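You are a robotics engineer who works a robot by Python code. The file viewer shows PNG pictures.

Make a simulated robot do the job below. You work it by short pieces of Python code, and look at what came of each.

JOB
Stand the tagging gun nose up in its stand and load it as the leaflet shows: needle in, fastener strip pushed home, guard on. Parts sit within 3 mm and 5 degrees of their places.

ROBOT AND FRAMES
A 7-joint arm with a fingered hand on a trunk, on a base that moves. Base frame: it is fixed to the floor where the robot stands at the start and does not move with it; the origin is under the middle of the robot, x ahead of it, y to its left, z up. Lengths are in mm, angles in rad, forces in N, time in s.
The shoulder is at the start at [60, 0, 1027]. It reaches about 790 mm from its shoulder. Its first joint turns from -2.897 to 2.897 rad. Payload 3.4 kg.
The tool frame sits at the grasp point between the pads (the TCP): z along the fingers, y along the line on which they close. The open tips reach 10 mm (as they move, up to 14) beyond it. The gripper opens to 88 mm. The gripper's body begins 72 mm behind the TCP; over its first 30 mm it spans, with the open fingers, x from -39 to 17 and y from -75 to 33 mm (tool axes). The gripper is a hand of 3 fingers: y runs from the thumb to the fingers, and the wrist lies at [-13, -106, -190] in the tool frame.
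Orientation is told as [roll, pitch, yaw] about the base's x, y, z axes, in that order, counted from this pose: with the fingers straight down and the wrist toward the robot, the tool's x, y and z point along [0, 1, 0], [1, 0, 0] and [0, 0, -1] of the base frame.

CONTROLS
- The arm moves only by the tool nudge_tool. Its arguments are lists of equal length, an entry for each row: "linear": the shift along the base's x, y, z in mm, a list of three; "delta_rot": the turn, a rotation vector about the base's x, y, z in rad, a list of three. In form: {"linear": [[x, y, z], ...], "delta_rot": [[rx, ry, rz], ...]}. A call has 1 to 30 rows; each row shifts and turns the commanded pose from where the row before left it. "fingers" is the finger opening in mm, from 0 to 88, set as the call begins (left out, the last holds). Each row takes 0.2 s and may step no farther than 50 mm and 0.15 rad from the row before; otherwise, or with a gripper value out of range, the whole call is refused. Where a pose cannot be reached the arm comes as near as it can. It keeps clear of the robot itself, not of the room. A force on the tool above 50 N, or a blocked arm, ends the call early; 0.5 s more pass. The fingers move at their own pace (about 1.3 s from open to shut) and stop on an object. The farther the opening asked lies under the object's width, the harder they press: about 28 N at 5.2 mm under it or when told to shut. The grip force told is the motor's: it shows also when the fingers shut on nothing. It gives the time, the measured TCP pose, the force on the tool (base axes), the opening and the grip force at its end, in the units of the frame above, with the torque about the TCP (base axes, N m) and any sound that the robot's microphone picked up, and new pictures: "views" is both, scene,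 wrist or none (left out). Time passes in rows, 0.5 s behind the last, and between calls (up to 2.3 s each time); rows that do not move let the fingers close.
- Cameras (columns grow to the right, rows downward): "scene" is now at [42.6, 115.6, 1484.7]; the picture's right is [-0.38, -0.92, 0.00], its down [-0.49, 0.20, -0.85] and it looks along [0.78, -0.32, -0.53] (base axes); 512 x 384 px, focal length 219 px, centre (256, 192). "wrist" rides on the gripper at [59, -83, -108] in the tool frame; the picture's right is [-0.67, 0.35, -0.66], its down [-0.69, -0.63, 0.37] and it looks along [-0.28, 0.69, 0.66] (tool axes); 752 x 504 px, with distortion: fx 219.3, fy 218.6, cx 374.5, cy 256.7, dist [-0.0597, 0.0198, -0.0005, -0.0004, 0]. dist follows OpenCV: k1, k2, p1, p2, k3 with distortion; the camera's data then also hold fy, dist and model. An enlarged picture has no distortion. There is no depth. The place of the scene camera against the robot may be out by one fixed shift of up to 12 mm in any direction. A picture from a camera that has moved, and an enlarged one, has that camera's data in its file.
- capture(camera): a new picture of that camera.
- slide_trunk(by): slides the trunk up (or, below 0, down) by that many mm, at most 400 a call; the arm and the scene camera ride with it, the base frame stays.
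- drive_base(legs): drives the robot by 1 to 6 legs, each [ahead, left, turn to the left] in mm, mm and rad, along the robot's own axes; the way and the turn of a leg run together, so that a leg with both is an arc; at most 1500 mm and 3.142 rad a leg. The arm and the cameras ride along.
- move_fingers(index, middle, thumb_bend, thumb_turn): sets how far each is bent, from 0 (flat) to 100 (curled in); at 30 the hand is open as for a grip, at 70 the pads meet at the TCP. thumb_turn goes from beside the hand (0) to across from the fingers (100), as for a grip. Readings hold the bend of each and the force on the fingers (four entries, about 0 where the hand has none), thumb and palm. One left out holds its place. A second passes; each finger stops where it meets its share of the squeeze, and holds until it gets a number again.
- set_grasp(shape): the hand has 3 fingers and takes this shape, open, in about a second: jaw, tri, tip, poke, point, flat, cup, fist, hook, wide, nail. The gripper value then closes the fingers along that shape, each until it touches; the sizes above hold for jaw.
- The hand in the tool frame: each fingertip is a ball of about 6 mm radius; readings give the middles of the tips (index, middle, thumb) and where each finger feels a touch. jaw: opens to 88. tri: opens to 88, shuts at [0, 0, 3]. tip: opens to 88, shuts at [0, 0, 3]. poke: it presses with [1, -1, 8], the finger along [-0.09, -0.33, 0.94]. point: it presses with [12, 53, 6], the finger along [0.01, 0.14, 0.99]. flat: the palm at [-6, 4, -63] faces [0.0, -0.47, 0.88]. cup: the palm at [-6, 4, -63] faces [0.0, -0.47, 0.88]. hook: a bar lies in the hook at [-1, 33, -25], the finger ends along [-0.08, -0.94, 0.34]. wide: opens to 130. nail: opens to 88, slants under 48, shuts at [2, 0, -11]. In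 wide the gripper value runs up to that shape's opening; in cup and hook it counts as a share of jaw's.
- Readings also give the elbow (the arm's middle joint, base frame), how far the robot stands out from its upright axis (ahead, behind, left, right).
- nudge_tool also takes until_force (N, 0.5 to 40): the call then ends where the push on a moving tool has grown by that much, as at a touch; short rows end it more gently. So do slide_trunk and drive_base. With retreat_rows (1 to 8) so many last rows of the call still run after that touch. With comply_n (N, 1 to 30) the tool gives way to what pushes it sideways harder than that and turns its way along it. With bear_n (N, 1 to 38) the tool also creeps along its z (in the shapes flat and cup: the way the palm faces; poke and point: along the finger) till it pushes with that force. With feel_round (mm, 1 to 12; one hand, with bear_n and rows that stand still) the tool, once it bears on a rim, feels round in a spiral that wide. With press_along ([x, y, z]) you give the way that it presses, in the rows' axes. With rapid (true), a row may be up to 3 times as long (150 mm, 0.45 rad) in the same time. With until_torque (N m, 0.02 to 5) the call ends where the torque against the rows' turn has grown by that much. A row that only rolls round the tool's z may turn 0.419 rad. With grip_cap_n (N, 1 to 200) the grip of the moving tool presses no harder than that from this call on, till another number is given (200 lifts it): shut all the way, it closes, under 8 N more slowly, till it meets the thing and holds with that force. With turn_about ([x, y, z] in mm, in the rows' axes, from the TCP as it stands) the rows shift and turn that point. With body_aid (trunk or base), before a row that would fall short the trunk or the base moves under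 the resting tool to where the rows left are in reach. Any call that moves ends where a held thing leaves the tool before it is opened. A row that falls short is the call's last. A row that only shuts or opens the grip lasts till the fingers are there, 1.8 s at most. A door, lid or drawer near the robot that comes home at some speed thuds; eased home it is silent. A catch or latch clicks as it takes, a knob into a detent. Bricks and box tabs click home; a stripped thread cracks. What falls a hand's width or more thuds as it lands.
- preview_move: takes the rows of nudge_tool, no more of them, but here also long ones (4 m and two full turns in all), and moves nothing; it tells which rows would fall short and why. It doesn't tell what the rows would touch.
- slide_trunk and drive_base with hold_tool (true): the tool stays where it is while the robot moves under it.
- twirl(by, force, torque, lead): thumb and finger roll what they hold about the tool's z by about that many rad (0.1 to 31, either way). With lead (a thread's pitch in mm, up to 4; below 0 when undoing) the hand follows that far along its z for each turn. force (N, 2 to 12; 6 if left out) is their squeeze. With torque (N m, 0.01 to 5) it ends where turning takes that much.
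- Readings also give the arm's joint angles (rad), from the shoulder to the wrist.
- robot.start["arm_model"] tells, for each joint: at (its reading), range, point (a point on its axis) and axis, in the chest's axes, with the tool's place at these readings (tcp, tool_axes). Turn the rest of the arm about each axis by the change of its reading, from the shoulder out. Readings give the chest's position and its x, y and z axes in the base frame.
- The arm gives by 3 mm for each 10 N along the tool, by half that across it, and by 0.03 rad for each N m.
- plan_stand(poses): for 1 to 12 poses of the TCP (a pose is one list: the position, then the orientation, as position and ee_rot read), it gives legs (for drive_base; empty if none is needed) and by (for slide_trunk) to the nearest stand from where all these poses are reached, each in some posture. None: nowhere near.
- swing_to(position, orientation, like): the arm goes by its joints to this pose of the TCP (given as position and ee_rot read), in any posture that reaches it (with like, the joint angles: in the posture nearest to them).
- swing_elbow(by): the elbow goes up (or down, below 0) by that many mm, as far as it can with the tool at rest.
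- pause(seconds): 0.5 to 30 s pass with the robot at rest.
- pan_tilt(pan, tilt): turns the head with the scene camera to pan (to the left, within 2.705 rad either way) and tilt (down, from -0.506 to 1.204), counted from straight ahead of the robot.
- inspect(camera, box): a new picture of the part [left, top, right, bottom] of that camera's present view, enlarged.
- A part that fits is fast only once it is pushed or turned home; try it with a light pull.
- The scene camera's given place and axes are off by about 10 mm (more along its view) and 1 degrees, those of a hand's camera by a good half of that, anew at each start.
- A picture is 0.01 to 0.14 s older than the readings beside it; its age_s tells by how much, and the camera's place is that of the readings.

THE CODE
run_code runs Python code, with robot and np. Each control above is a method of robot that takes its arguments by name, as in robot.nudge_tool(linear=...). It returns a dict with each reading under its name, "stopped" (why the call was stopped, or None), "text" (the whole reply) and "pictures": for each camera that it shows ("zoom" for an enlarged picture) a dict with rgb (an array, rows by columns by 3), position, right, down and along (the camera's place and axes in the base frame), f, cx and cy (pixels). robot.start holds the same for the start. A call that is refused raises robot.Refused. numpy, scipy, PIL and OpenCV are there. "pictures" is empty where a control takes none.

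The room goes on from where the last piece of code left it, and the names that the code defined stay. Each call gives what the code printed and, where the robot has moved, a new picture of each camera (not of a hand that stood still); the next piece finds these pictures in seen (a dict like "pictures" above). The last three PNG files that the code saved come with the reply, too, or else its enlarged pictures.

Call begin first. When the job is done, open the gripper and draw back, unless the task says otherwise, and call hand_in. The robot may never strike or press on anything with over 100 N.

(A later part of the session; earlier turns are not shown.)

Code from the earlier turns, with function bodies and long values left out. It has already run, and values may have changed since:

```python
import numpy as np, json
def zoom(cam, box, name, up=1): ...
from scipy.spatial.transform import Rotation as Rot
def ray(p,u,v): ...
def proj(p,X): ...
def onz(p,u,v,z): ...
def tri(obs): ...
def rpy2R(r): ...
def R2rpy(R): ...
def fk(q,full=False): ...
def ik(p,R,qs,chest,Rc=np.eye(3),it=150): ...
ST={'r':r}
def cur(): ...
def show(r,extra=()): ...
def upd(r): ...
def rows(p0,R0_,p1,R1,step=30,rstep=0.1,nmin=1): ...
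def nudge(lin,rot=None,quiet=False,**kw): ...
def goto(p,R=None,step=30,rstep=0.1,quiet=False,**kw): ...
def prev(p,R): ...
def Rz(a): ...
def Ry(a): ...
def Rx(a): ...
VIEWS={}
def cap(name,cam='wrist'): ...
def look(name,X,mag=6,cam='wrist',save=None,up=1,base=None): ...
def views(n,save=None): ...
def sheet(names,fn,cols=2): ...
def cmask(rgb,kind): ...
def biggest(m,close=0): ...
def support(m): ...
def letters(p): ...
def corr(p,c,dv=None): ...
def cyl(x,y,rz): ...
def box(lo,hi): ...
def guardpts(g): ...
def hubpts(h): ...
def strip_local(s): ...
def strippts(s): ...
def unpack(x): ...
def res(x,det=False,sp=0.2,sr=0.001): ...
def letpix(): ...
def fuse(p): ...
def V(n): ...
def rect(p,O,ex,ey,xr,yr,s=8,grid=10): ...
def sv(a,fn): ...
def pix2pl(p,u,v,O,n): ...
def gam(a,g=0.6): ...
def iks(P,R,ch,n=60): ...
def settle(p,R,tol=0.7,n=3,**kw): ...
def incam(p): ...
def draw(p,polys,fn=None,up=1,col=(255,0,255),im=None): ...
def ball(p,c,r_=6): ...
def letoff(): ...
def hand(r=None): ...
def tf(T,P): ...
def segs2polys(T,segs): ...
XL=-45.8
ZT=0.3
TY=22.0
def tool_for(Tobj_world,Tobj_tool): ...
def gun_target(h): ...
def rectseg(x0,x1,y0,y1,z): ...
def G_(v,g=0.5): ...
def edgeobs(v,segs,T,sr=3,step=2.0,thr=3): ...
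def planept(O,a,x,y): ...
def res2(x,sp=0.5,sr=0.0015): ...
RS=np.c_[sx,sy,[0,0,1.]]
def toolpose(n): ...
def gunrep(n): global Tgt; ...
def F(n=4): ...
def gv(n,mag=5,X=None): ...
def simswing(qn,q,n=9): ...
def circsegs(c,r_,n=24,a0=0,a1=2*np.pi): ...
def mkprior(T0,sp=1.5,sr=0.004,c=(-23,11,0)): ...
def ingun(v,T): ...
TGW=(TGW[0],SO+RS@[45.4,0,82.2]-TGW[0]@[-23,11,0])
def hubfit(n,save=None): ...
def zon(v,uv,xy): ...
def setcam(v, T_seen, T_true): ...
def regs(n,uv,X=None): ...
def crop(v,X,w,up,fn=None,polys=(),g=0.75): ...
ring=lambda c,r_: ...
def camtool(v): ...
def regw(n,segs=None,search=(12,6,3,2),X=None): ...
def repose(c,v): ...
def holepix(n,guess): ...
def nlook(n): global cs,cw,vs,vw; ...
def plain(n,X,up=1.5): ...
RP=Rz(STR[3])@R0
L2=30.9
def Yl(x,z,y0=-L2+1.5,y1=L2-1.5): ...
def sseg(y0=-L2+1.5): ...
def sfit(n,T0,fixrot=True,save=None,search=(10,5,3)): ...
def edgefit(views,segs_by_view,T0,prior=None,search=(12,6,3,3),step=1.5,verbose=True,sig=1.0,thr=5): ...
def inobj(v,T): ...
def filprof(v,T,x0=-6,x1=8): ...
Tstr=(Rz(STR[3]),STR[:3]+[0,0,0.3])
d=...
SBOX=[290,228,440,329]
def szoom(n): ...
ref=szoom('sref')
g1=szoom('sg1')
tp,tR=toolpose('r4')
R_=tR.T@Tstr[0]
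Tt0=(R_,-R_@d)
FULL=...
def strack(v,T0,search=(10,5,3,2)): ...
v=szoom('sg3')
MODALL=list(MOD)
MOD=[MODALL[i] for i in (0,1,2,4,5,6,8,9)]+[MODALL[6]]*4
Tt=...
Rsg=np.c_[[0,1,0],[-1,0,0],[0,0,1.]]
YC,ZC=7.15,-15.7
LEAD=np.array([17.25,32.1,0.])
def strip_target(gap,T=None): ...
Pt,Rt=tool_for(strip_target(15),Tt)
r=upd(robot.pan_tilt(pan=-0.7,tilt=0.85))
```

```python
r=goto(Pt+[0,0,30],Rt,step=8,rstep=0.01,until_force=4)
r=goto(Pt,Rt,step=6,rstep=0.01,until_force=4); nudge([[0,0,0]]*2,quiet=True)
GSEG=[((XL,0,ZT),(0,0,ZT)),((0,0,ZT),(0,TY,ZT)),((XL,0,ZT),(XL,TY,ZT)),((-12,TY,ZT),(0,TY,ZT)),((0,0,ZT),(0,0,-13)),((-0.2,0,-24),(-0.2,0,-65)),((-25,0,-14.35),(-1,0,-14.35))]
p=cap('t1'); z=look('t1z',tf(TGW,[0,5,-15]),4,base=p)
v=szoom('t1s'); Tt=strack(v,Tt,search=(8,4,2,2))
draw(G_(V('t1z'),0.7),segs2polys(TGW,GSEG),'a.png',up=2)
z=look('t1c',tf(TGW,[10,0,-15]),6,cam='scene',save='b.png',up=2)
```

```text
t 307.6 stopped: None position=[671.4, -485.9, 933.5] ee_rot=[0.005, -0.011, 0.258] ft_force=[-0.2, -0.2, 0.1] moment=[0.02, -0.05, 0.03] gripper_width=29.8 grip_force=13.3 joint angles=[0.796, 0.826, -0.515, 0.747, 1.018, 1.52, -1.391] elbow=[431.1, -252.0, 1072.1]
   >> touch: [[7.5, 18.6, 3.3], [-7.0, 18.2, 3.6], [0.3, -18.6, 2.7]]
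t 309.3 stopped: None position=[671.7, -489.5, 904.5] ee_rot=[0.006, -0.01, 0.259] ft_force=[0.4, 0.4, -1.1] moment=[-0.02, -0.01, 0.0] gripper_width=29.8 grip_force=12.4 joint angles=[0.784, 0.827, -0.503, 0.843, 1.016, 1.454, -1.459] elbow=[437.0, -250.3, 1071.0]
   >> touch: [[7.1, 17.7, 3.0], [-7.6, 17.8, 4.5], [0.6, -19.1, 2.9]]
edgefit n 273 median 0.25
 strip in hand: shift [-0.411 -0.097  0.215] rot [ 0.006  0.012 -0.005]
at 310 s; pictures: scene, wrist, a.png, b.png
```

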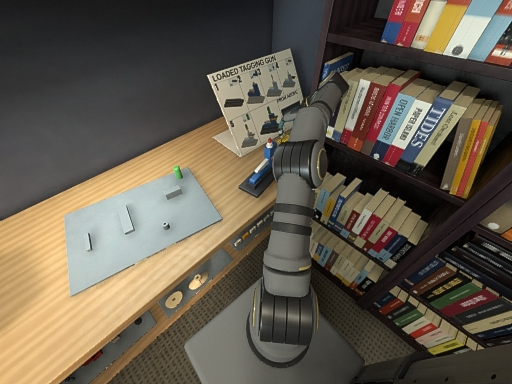

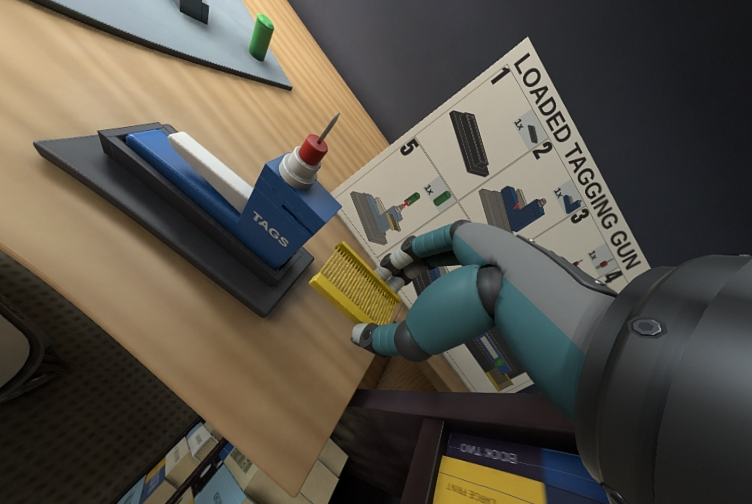

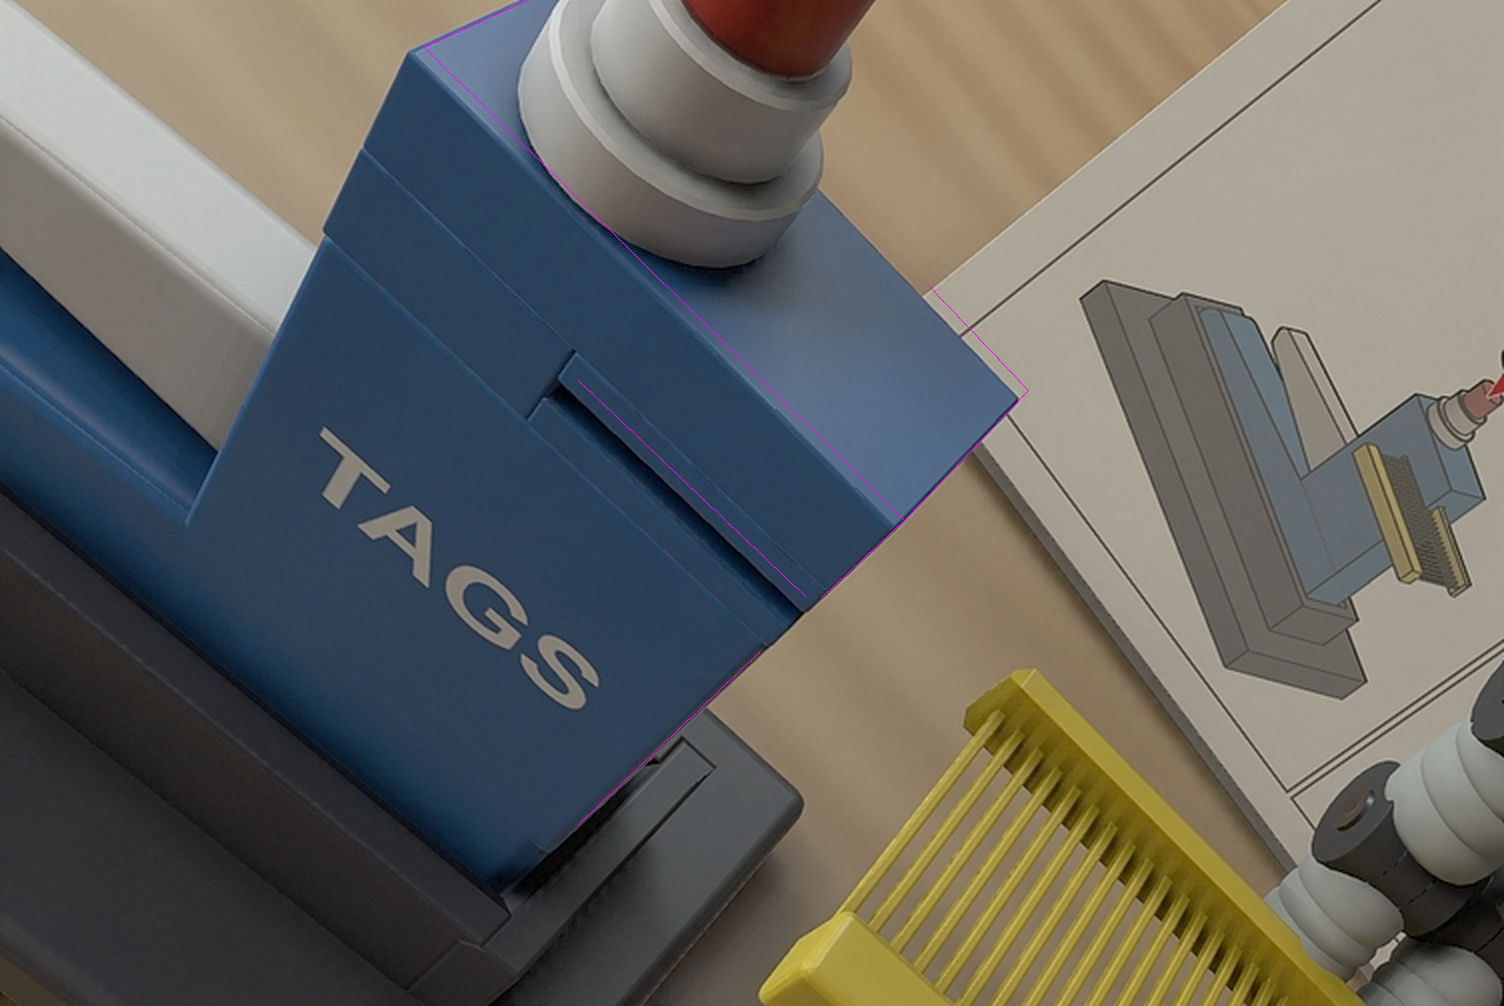

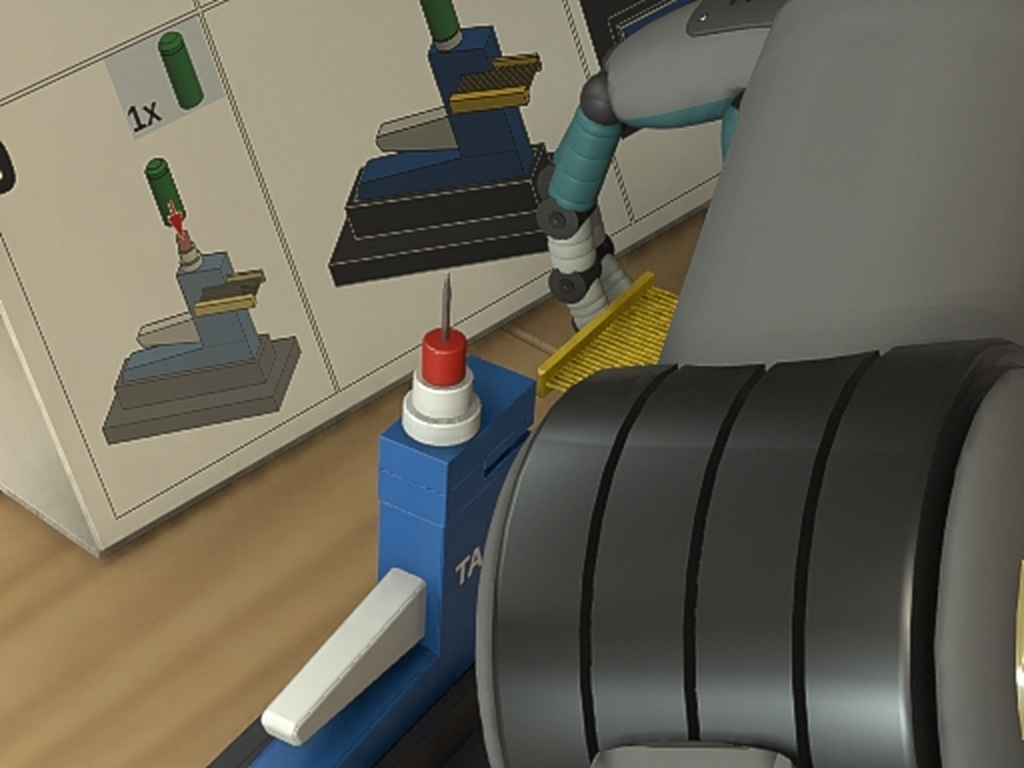

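```python
GSEG=[((XL+1,0,ZT),(-40,0,ZT)),((-22,0,ZT),(0,0,ZT)),((0,0,ZT),(0,TY,ZT)),((XL,0,ZT),(XL,12,ZT)),((-14,TY,ZT),(0,TY,ZT)),((0,0,ZT),(0,0,-13)),((XL,0,ZT),(XL,0,-20)),((-25,0,-14.35),(-1,0,-14.35))]
def smeas(n,save=True,mag=4,search=(10,5,3,2)):
    global Tt
    p=cap(n); z=look(n+'z',tf(TGW,[-12,5,-10]),mag,base=p)
    v=szoom(n+'s'); Tt=strack(v,Tt,search=(6,3,2,2))
    vv=G_(V(n+'z'),0.7); out=[]
    for sp in (0.05,0.5):
        c=np.array([-5,7,-15.]); u=tf(TGW,c)-vv['position']; u/=np.linalg.norm(u)
        def pr(R,t):
            e=R@c+t-tf(TGW,c); return np.r_[e/3,[e@u/sp],Rot.from_matrix(R@TGW[0].T).as_rotvec()/0.001]
        Tg=edgefit([vv],[GSEG],TGW,prior=pr,search=search,step=1,verbose=False,sig=2.0)
        tp,tR=toolpose(n); Tsw=(tR@Tt[0],tR@Tt[1]+tp)
        lead=(tf(Tsw,LEAD)-Tg[1])@Tg[0]-[0,YC,ZC]; rot=Rot.from_matrix(Tg[0].T@Tsw[0]@Rsg.T).as_rotvec()
        print(' gun shift',(tf(Tg,c)-tf(TGW,c))@RS,'grot',Rot.from_matrix(TGW[0].T@Tg[0]).as_rotvec(),'| lead',lead,'rot',rot); out.append((lead,rot))
    if save: draw(vv,segs2polys(Tg,GSEG)+segs2polys(Tsw,MOD),'a.png',up=1.5)
    return out[-1][0],out[-1][1],Tg,Tsw
lead,rot,Tg,Tsw=smeas('t2')
def scheck(n,Tg,Tsw):
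    z=look(n+'c',tf(TGW,[0,0,-5]),6,cam='scene'); v=G_(z,0.8)
    # register by turning the camera only
    if 'SD_' in globals():
        for k in ('right','down','along'): v[k]=SD_@v[k]
    segs=[((XL,0,ZT),(0,0,ZT)),((XL,0,ZT),(XL,TY,ZT)),((0,0,ZT),(0,TY,ZT)),((XL,TY,ZT),(XL,TY,-40)),((XL,0,ZT),(XL,0,-60))]
    c=np.array([-20,10,0.]); u=tf(Tg,c)-v['position']; u/=np.linalg.norm(u)
    T=edgefit([v],[segs],Tg,prior=lambda R,t: np.r_[[(R@c+t-tf(Tg,c))@u/0.01],Rot.from_matrix(R@Tg[0].T).as_rotvec()/0.004],search=(5,3,2,2),step=1.5)
    v=setcam(v,T,Tg)
    bar=segs2polys(Tsw,[Yl(18.7,4.45,-30.9,30.9),Yl(15.8,4.45,-30.9,30.9),Yl(15.8,-4.45,-30.9,30.9),Yl(-11.9,3,-30.9,30.9),Yl(-18.5,-3.3,-30.9,30.9)])
    q,a=crop(v,tf(Tg,[5,5,-5]),170,6,polys=segs2polys(Tg,segs)+bar,g=1); sv(a,'b.png'); return v
v0=VIEWS['t1c']; o,d_=ray(v0,535/2,380/2); e=tf(Tg,[0,0,ZT])-o; e/=np.linalg.norm(e); SD_=Rot.from_rotvec(np.cross(d_,e)).as_matrix()
vsc=scheck('t2',Tg,Tsw)
```

```text
edgefit n 273 median 0.24
 strip in hand: shift [-0.414 -0.097  0.217] rot [ 0.006  0.012 -0.005]
 gun shift [-0.412 -0.76  -0.666] grot [-0.  0.  0.] | lead [16.382 -0.367  2.893] rot [-0.005  0.016 -0.006]
 gun shift [-0.046 -1.653  0.307] grot [-0.  0.  0.] | lead [16.021  0.528  1.919] rot [-0.005  0.016 -0.006]
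edgefit n 124 median 0.26
at 310 s; pictures: a.png, b.png
```

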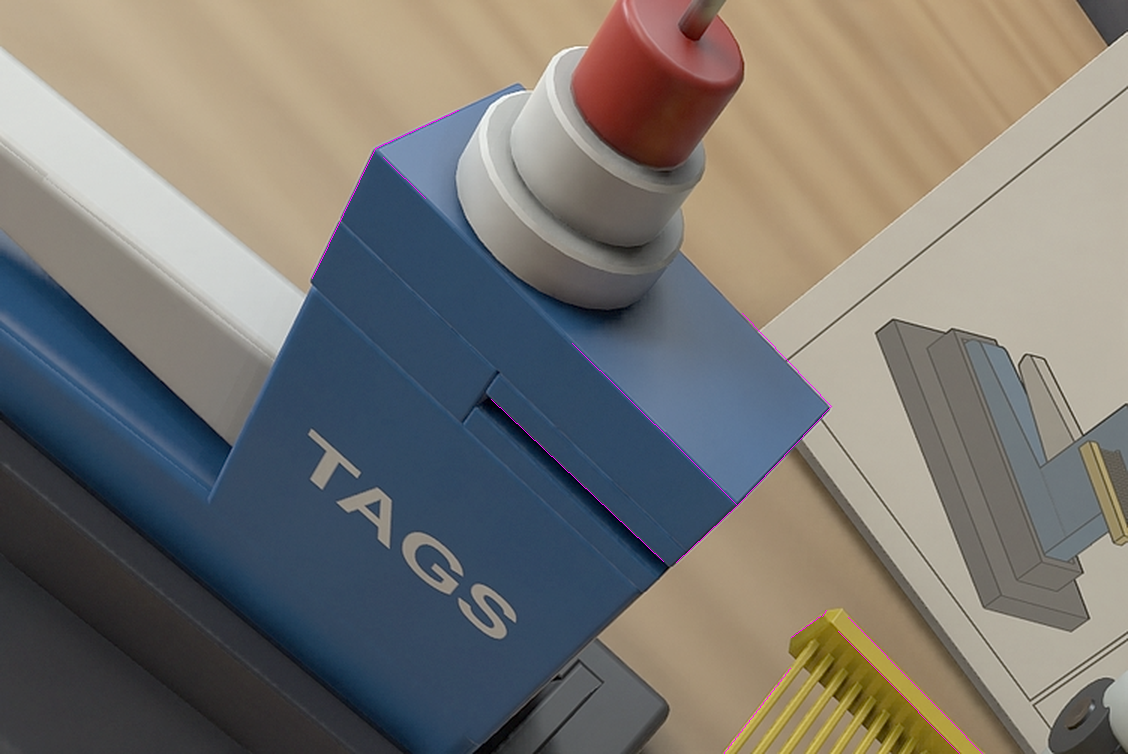

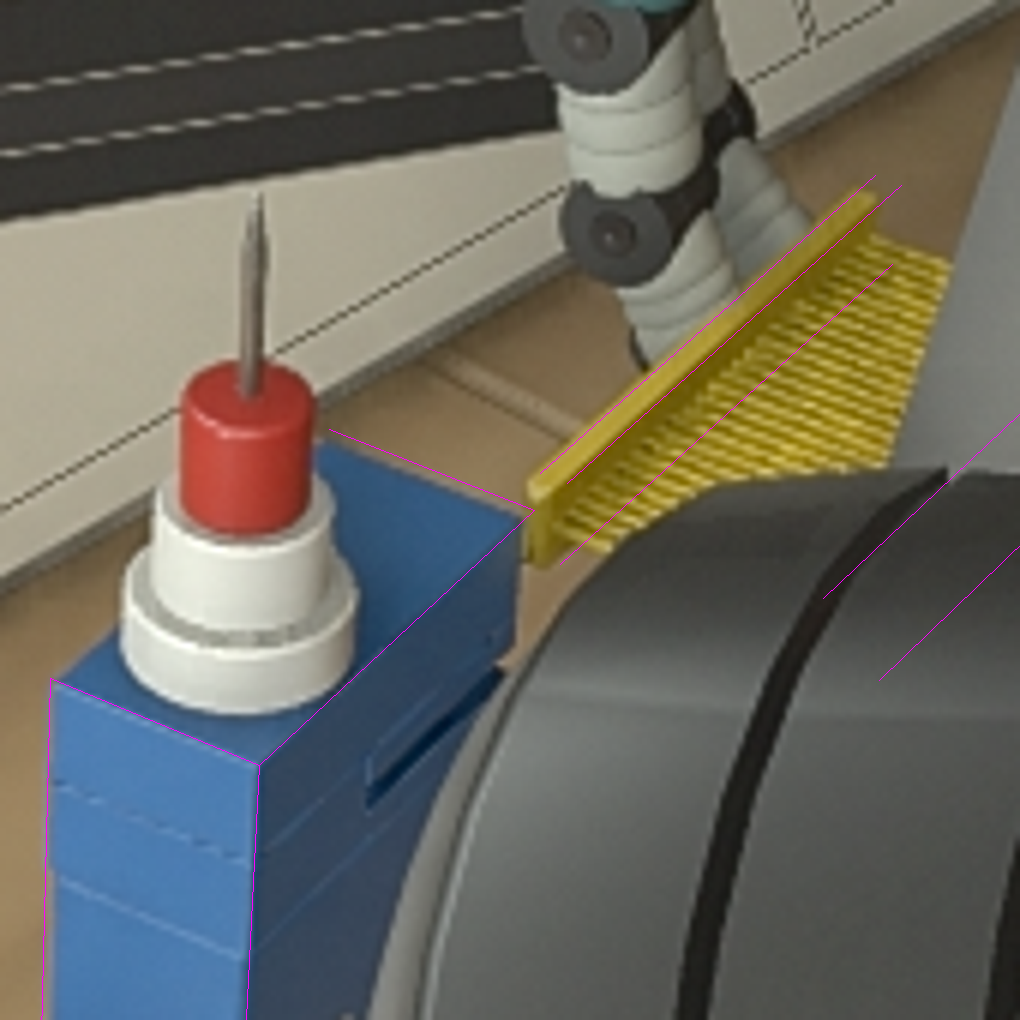

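```python
tp,tR=cur(); ld=tf(Tsw,LEAD)
mv=TGW[0]@np.array([-11.5,-0.1,-2.4]); rv=TGW[0]@(-rot)
r=nudge([mv/4]*4+[[0,0,0]]*2,[rv/4]*4+[[0,0,0]]*2,turn_about=[float(x) for x in tR@tf(Tt,LEAD)],until_force=3)
lead,rot,Tg,Tsw=smeas('t3')
def scheck(n,Tg,Tsw):
    z=look(n+'c',tf(TGW,[0,0,-5]),6,cam='scene'); v=G_(z,0.8)
    for k in ('right','down','along'): v[k]=SD_@v[k]
    c=np.array([-20,10,0.]); u=tf(Tg,c)-v['position']; u/=np.linalg.norm(u); v['position']=v['position']-u*18
    segs=[((XL,0,ZT),(-40,0,ZT)),((-22,0,ZT),(0,0,ZT)),((XL,0,ZT),(XL,TY,ZT)),((0,0,ZT),(0,TY,ZT)),((XL,TY,ZT),(XL,TY,-20)),((XL,0,ZT),(XL,0,-20)),((0,0,ZT),(0,0,-13))]
    T=edgefit([v],[segs],Tg,prior=lambda R,t: np.r_[[(R@c+t-tf(Tg,c))@u/10],Rot.from_matrix(R@Tg[0].T).as_rotvec()/0.008],search=(6,3,2,2),step=1.5,sig=0.7)
    print(' scene depth shift',(tf(T,c)-tf(Tg,c))@u,Rot.from_matrix(T[0]@Tg[0].T).as_rotvec())
    v=setcam(v,T,Tg)
    bar=segs2polys(Tsw,[Yl(18.7,4.45,-30.9,30.9),Yl(15.8,4.45,-30.9,30.9),((15.8,-30.9,4.45),(18.7,-30.9,4.45)),Yl(-11.9,3,-30.9,30.9),Yl(-18.5,-3.3,-30.9,30.9)])
    q,a=crop(v,tf(Tg,[5,5,-5]),150,7,polys=segs2polys(Tg,segs)+bar,g=1); sv(a,'b.png'); return v
vsc=scheck('t3',Tg,Tsw)
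```

```text
t 311.1 stopped: None position=[670.6, -476.9, 901.9] ee_rot=[-0.007, -0.01, 0.258] ft_force=[0.9, 0.8, 0.3] moment=[0.01, 0.0, 0.0] gripper_width=29.8 grip_force=12.8
   >> touch: [[7.7, 18.5, 3.8], [-6.5, 18.0, 4.2], [-0.2, -18.7, 2.1]]
edgefit n 273 median 0.25
 strip in hand: shift [-0.481 -0.08   0.311] rot [ 0.007  0.013 -0.004]
 gun shift [-0.818 -0.283 -0.33 ] grot [-0.  0. -0.] | lead [ 4.404  1.788 -0.553] rot [-0.005  0.005 -0.008]
 gun shift [-0.75  -0.661  0.096] grot [-0.  0. -0.] | lead [ 4.338  2.168 -0.98 ] rot [-0.005  0.005 -0.008]
edgefit n 64 median 0.34
 scene depth shift 28.56482457968662 [-0.01   0.003  0.006]
at 311 s; pictures: scene, wrist, a.png, b.png
```

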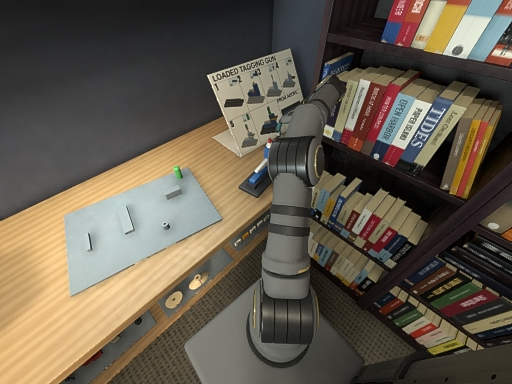

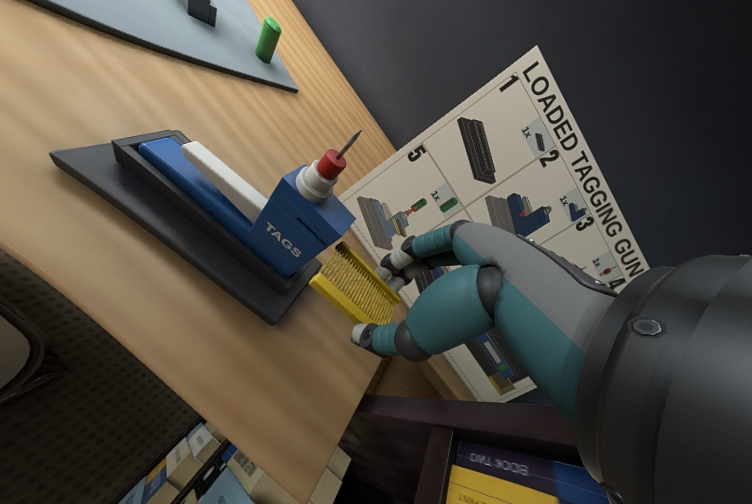

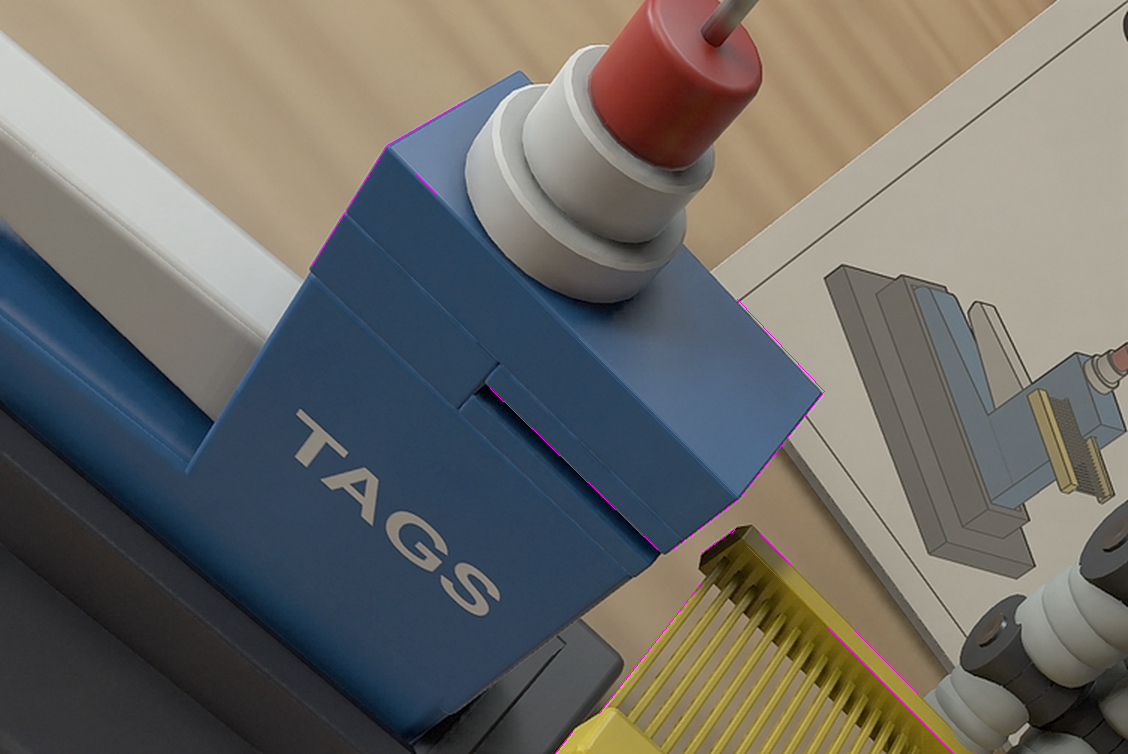

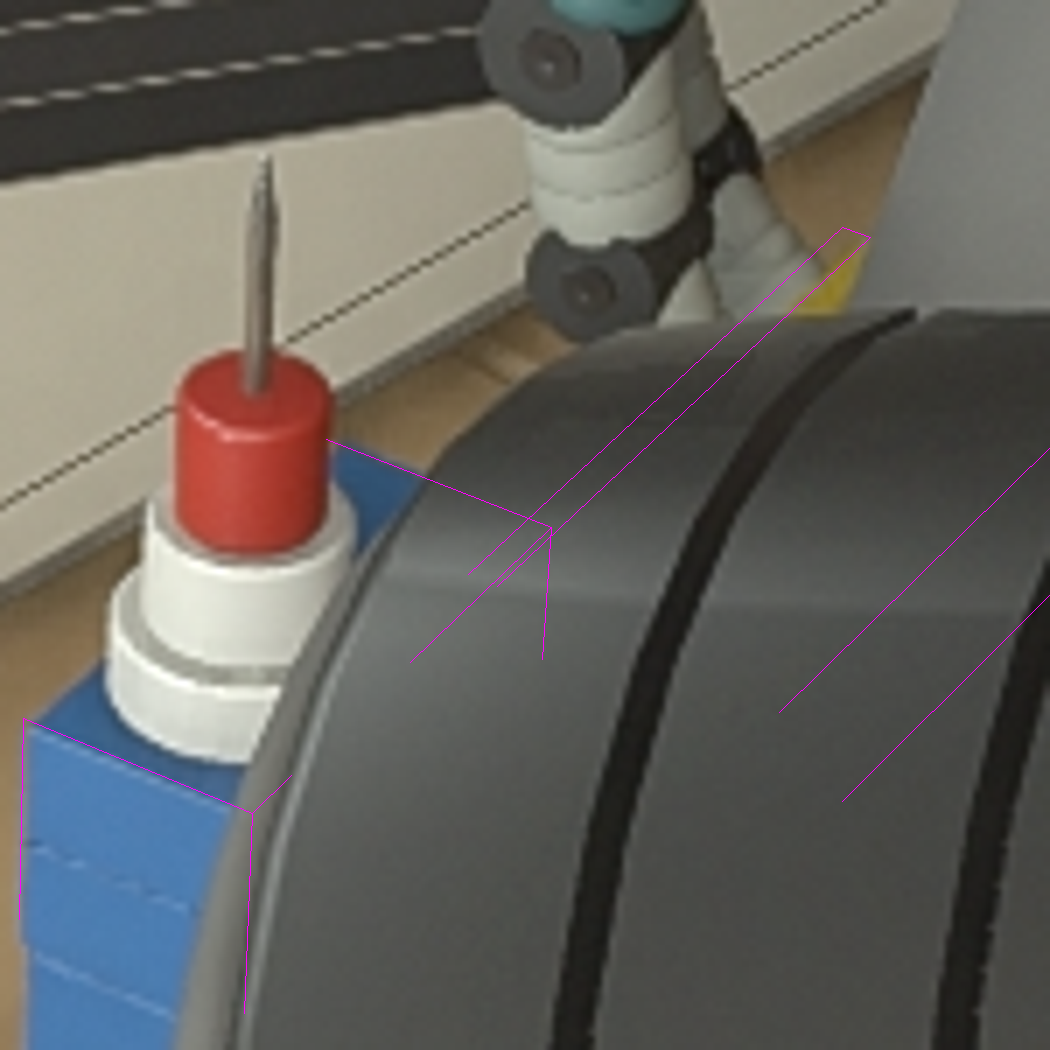

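```python
for i in range(5):
    e=np.array([2.0,0,0])-lead
    if abs(e[1])<0.5 and abs(e[2])<0.5 and abs(e[0])<1.2: break
    r=nudge([TGW[0]@e*0.8,[0,0,0],[0,0,0]],quiet=True)
    lead,rot,Tg,Tsw=smeas('t4')
print(cur()[0])
```

```text
edgefit n 273 median 0.23
 strip in hand: shift [-0.502 -0.069  0.333] rot [ 0.008  0.012 -0.004]
 gun shift [ 0.081 -0.573 -0.51 ] grot [-0.  0.  0.] | lead [ 3.168 -0.08   0.553] rot [-0.001 -0.002 -0.004]
 gun shift [ 0.269 -1.303  0.273] grot [-0.  0. -0.] | lead [ 2.983  0.651 -0.229] rot [-0.001 -0.002 -0.004]
edgefit n 273 median 0.24
 strip in hand: shift [-0.354 -0.129  0.123] rot [ 0.006  0.008 -0.005]
 gun shift [-0.474 -0.609 -0.616] grot [-0.  0.  0.] | lead [ 1.951 -0.305  0.281] rot [ 0.003 -0.003 -0.006]
 gun shift [-0.258 -1.57   0.38 ] grot [-0.  0. -0.] | lead [ 1.739  0.658 -0.714] rot [ 0.003 -0.003 -0.006]
edgefit n 272 median 0.24
 strip in hand: shift [-0.313 -0.136  0.07 ] rot [ 0.007  0.007 -0.004]
 gun shift [-0.311 -0.348 -0.358] grot [-0.  0. -0.] | lead [ 1.218 -0.868 -0.272] rot [ 0.005 -0.003 -0.007]
 gun shift [-0.215 -0.834  0.163] grot [-0.  0. -0.] | lead [ 1.125 -0.382 -0.794] rot [ 0.005 -0.003 -0.007]
edgefit n 273 median 0.24
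 strip in hand: shift [-0.492 -0.073  0.322] rot [ 0.007  0.012 -0.004]
 gun shift [-1.033 -0.007 -0.122] grot [-0.  0.  0.] | lead [ 2.165 -1.42   1.383] rot [-0.    -0.002 -0.005]
 gun shift [-0.837 -0.89   0.789] grot [-0.  0. -0.] | lead [ 1.972 -0.536  0.471] rot [-0.    -0.002 -0.005]
edgefit n 273 median 0.24
 strip in hand: shift [-0.471 -0.077  0.294] rot [ 0.007  0.011 -0.004]
 gun shift [-1.034 -0.008 -0.124] grot [-0.  0.  0.] | lead [ 2.18  -1.407  1.218] rot [ 0.    -0.002 -0.005]
 gun shift [-0.835 -0.891  0.783] grot [-0.  0. -0.] | lead [ 1.986 -0.522  0.31 ] rot [ 0.    -0.002 -0.005]
[ 667.5 -476.   903.8]
at 315 s; pictures: scene, wrist, a.png
```

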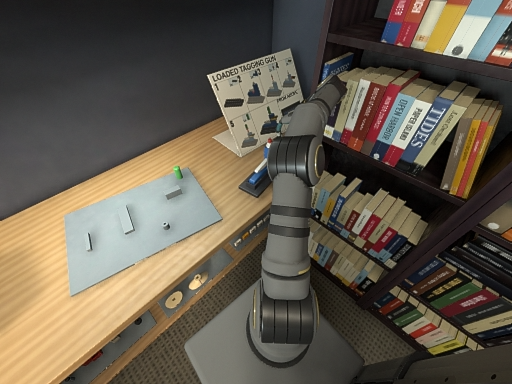

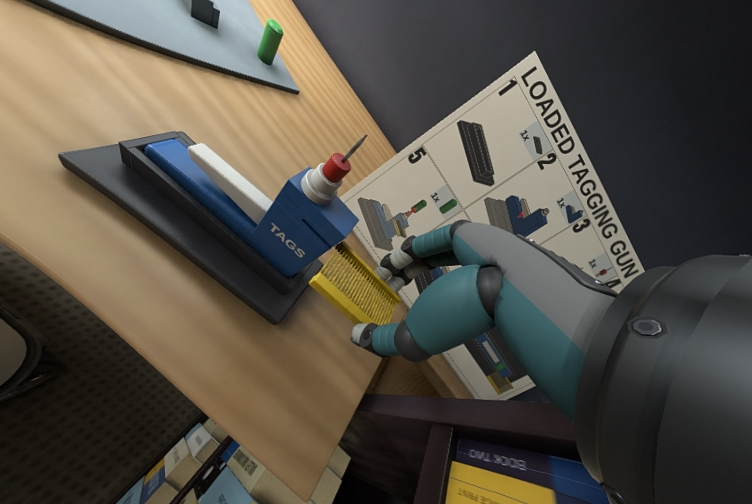

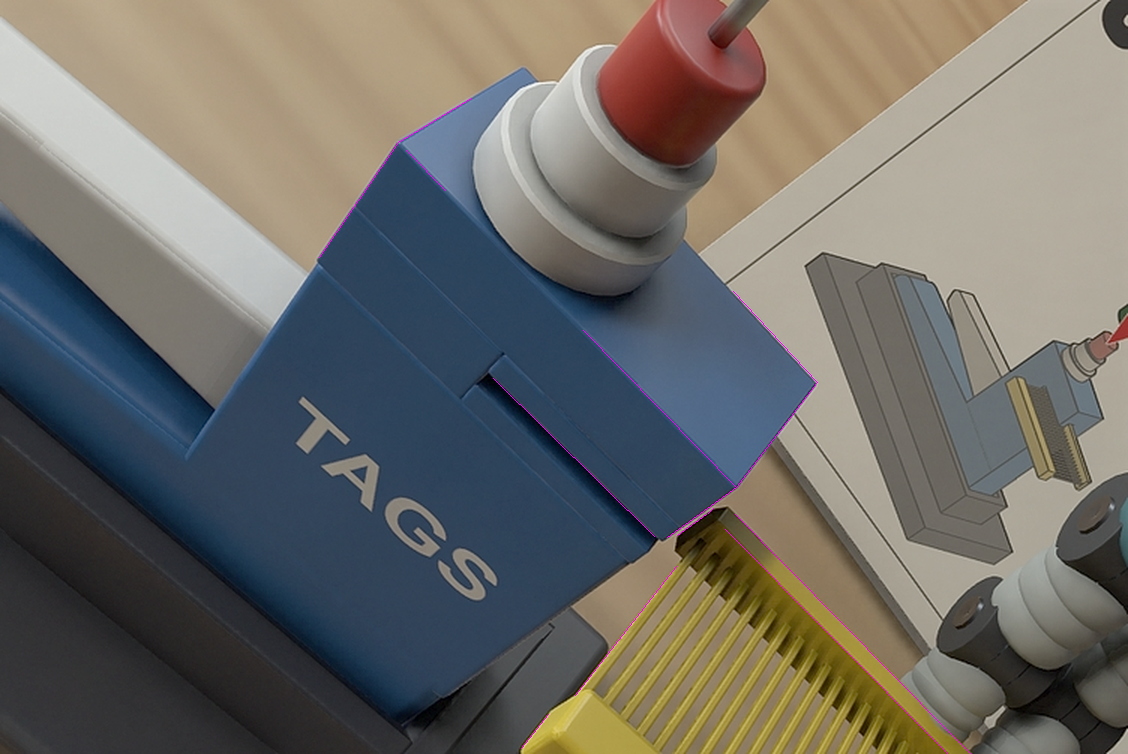

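```python
r=nudge([TGW[0]@[-1.25,0.15,-0.1]]*4,until_force=2.5); f=F(); hand()
MODF=list(MOD); MOD=[(MODALL[0][0],MODALL[0][0]+(MODALL[0][1]-MODALL[0][0])*0.5),(MODALL[1][0],MODALL[1][0]+(MODALL[1][1]-MODALL[1][0])*0.5),MODALL[2],(MODALL[4][0],MODALL[4][0]+(MODALL[4][1]-MODALL[4][0])*0.5),MODALL[5]]+[MODALL[6]]*5
lead,rot,Tg,Tsw=smeas('t5')
```

```text
t 316.0 stopped: None position=[665.4, -471.0, 904.1] ee_rot=[-0.013, -0.014, 0.262] ft_force=[0.3, 0.5, -0.1] moment=[0.01, 0.04, -0.02] gripper_width=29.8 grip_force=12.8
   >> touch: [[6.7, 18.0, 3.3], [-6.4, 18.0, 3.5], [-0.4, -18.3, 3.2]]
  F stand frame [ 0.1    0.263 -0.37 ] M [0.003 0.01  0.01 ] pos [665.3, -471.0, 904.1]
  tips [[7.1, 20.9, 2.9], [-6.7, 20.8, 3.7], [0.4, -22.6, 2.7]] forces [6.4, 6.8, 0.0, 0.1, 13.2, 0.0] bend [56.0, 56.0, 56.0, 100.0]
   touch [[6.9, 18.2, 3.1], [-6.7, 18.0, 3.8], [-0.1, -19.6, 4.0]]
edgefit n 163 median 0.25
 strip in hand: shift [-0.504 -0.076  0.287] rot [ 0.006  0.015 -0.001]
 gun shift [-0.69  -0.075 -0.172] grot [-0.  0.  0.] | lead [-3.192 -1.592  1.017] rot [-0.003 -0.003 -0.001]
 gun shift [-0.546 -1.027  0.788] grot [-0.  0. -0.] | lead [-3.332 -0.64   0.057] rot [-0.003 -0.003 -0.001]
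at 317 s; pictures: scene, wrist, a.png
```

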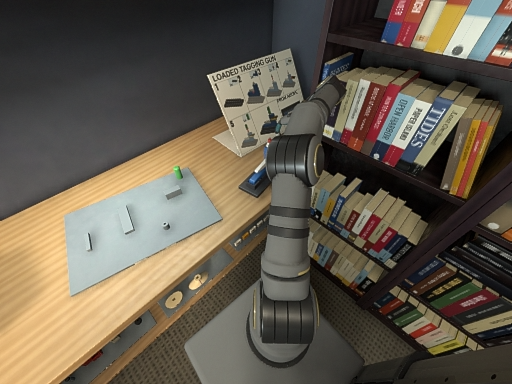

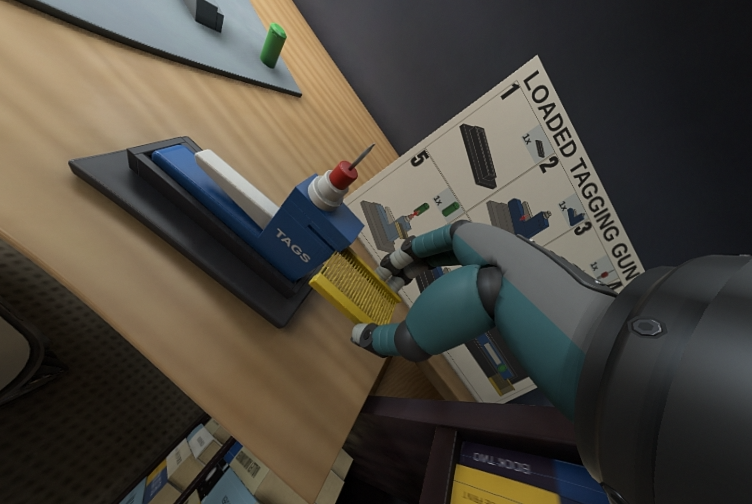

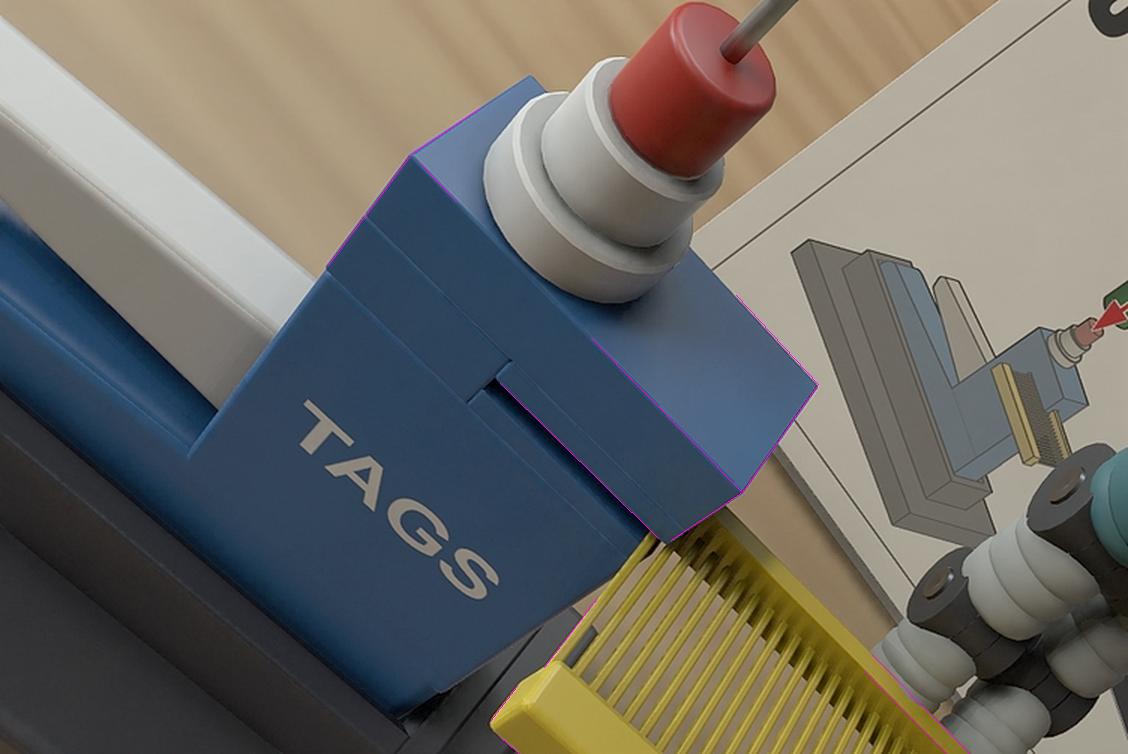

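```python
for i in range(4):
    e=np.array([-4,-0.7*lead[1],-0.7*lead[2]])
    r=nudge([TGW[0]@e/3]*3,until_force=2.5,quiet=True); f=F()
    lead,rot,Tg,Tsw=smeas('t6')
    if r['stopped'] or np.linalg.norm(f)>2: break
```

```text
F stand frame [ 0.272  0.011 -0.3  ] M [ 0.012  0.007 -0.02 ] pos [665.4, -467.9, 904.3]
edgefit n 163 median 0.24
 strip in hand: shift [-0.709 -0.002  0.521] rot [0.004 0.019 0.   ]
 gun shift [-0.396 -0.353 -0.392] grot [-0.  0. -0.] | lead [-6.845 -1.184  1.85 ] rot [-0.008 -0.004 -0.001]
 gun shift [-0.307 -1.155  0.447] grot [-0.  0. -0.] | lead [-6.931 -0.382  1.01 ] rot [-0.008 -0.004 -0.001]
  F stand frame [ 0.026 -0.1    0.18 ] M [ 0.01  -0.003 -0.01 ] pos [665.1, -464.4, 903.7]
edgefit n 163 median 0.24
 strip in hand: shift [-0.68  -0.08   0.414] rot [0.006 0.016 0.002]
 gun shift [-0.029 -0.741 -0.686] grot [-0.  0. -0.] | lead [-10.31   -0.817   1.131] rot [-0.005 -0.004  0.002]
 gun shift [ 0.009 -1.409  0.042] grot [-0.  0. -0.] | lead [-10.345  -0.148   0.404] rot [-0.005 -0.004  0.002]
  F stand frame [ 0.107 -0.224  0.2  ] M [-0.027 -0.024  0.   ] pos [664.6, -460.9, 902.2]
edgefit n 163 median 0.24
 strip in hand: shift [-0.842 -0.015  0.799] rot [0.02  0.018 0.004]
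 gun shift [ 0.352 -0.25  -0.118] grot [-0.  0. -0.] | lead [-14.149  -0.857   0.368] rot [-0.007  0.011  0.003]
 gun shift [ 0.343 -0.718  0.406] grot [-0.  0. -0.] | lead [-14.138  -0.389  -0.155] rot [-0.007  0.011  0.003]
  F stand frame [ 0.012 -0.189 -0.01 ] M [-0.026  0.017  0.   ] pos [663.8, -457.0, 903.9]
edgefit n 163 median 0.24
 strip in hand: shift [-0.808 -0.02   0.573] rot [0.011 0.017 0.006]
 gun shift [ 0.633 -0.223  0.002] grot [-0.  0. -0.] | lead [-17.867  -0.848   0.669] rot [-0.006  0.002  0.005]
 gun shift [ 0.613 -0.807  0.625] grot [-0.  0. -0.] | lead [-17.845  -0.264   0.047] rot [-0.006  0.002  0.005]
at 325 s; pictures: scene, wrist, a.png
```

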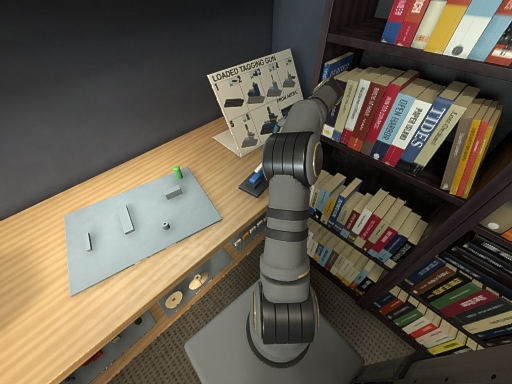

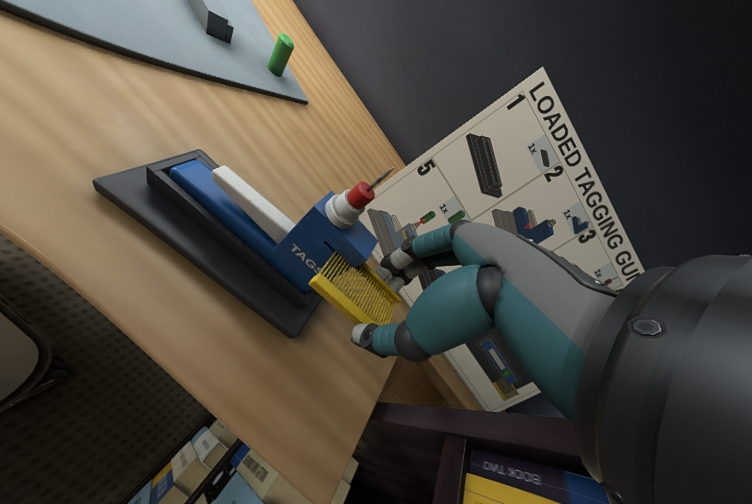

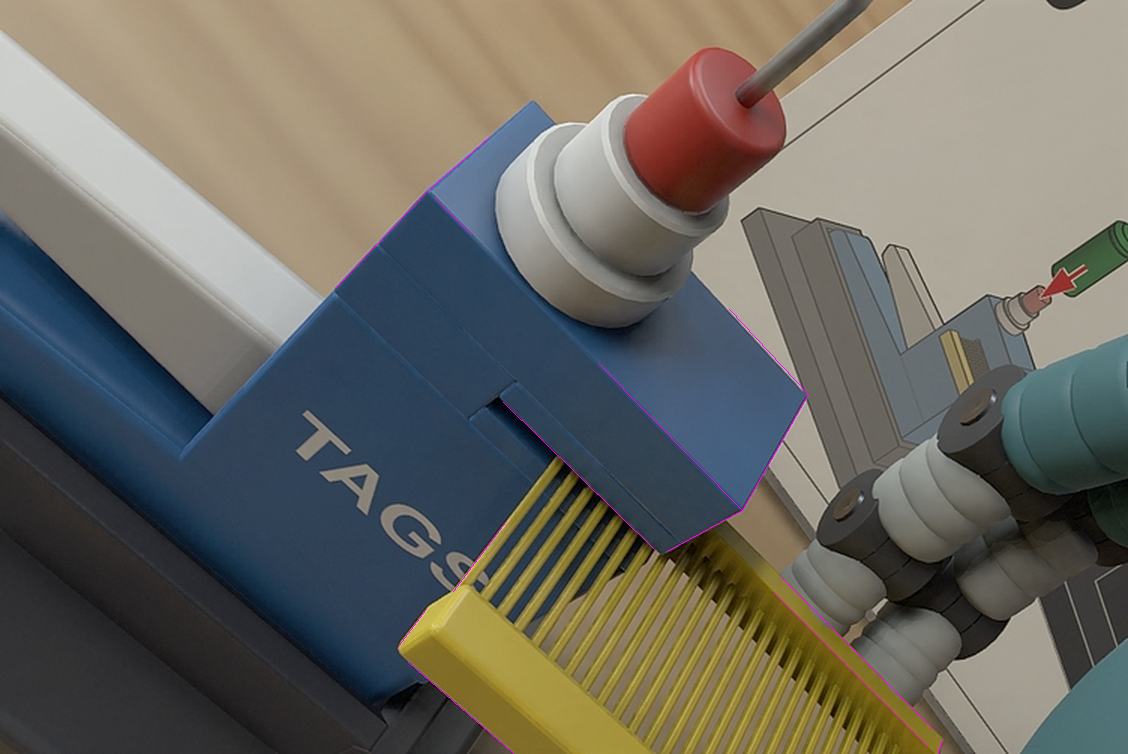

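```python
for i in range(7):
    e=np.array([-2.2,-0.5*lead[1],-0.5*lead[2]])
    r=nudge([TGW[0]@e/2]*2,until_force=3,quiet=True); heard='heard' in r['text']
    if heard: print([l for l in r['text'].split('\n') if 'heard' in l])
    f=F(); 
    if 'heard' in ST['r']['text']: heard=True; print([l for l in ST['r']['text'].split('\n') if 'heard' in l])
    lead,rot,Tg,Tsw=smeas('t7')
    if r['stopped'] or np.linalg.norm(f)>2 or heard or lead[0]<-27.5: break
```

```text
F stand frame [0.187 0.003 0.64 ] M [ 0.012  0.007 -0.01 ] pos [662.6, -454.4, 902.6]
edgefit n 163 median 0.04
 strip in hand: shift [-0.82  -0.07   0.935] rot [ 0.03   0.012 -0.012]
 gun shift [0.256 0.37  0.445] grot [-0.  0. -0.] | lead [-20.545  -0.361   0.214] rot [-0.001  0.021 -0.013]
 gun shift [0.234 0.239 0.582] grot [-0.  0. -0.] | lead [-20.523  -0.23    0.077] rot [-0.001  0.022 -0.013]
  F stand frame [-0.15  -0.178  0.2  ] M [-0.029  0.008  0.02 ] pos [661.6, -451.9, 902.3]
edgefit n 163 median 0.22
 strip in hand: shift [-1.099 -0.48   0.497] rot [0.011 0.012 0.011]
 gun shift [ 0.567 -0.873 -0.603] grot [-0.  0. -0.] | lead [-22.927  -0.872   0.721] rot [-0.001  0.003  0.009]
 gun shift [ 0.51  -1.427 -0.011] grot [-0.  0. -0.] | lead [-22.867  -0.317   0.129] rot [-0.001  0.003  0.008]
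  F stand frame [-0.024  0.027  0.18 ] M [0. 0. 0.] pos [663.4, -450.7, 903.2]
edgefit n 163 median 0.02
 strip in hand: shift [-1.307 -0.387  1.054] rot [0.031 0.013 0.007]
 gun shift [0.355 1.15  1.186] grot [-0.  0.  0.] | lead [-24.384  -0.423   0.25 ] rot [-0.001  0.023  0.005]
 gun shift [0.364 1.217 1.116] grot [-0.  0.  0.] | lead [-24.392  -0.491   0.319] rot [-0.001  0.023  0.005]
  F stand frame [ 0.615 -0.534  0.29 ] M [ 0.027  0.024 -0.03 ] pos [662.7, -448.0, 901.7]
edgefit n 159 median 0.06
 strip in hand: shift [-1.238 -0.55   1.057] rot [0.032 0.014 0.002]
 gun shift [-0.236  0.148  0.059] grot [-0.  0. -0.] | lead [-25.873  -0.437   0.517] rot [-0.002  0.023  0.   ]
 gun shift [-0.273 -0.084  0.302] grot [-0.  0. -0.] | lead [-25.835  -0.204   0.274] rot [-0.002  0.023  0.   ]
  F stand frame [ 3.696 -0.453  1.26 ] M [ 0.014 -0.024 -0.04 ] pos [660.5, -447.0, 903.0]
edgefit n 161 median 0.02
 strip in hand: shift [-0.605 -0.718  0.49 ] rot [ 0.03  -0.002 -0.022]
 gun shift [-1.761  0.872  0.112] grot [-0. -0. -0.] | lead [-25.924  -0.851   1.032] rot [ 0.014  0.021 -0.025]
 gun shift [-1.871  0.167  0.855] grot [-0. -0. -0.] | lead [-25.811  -0.145   0.29 ] rot [ 0.014  0.021 -0.025]
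at 333 s; pictures: scene, wrist, a.png
```

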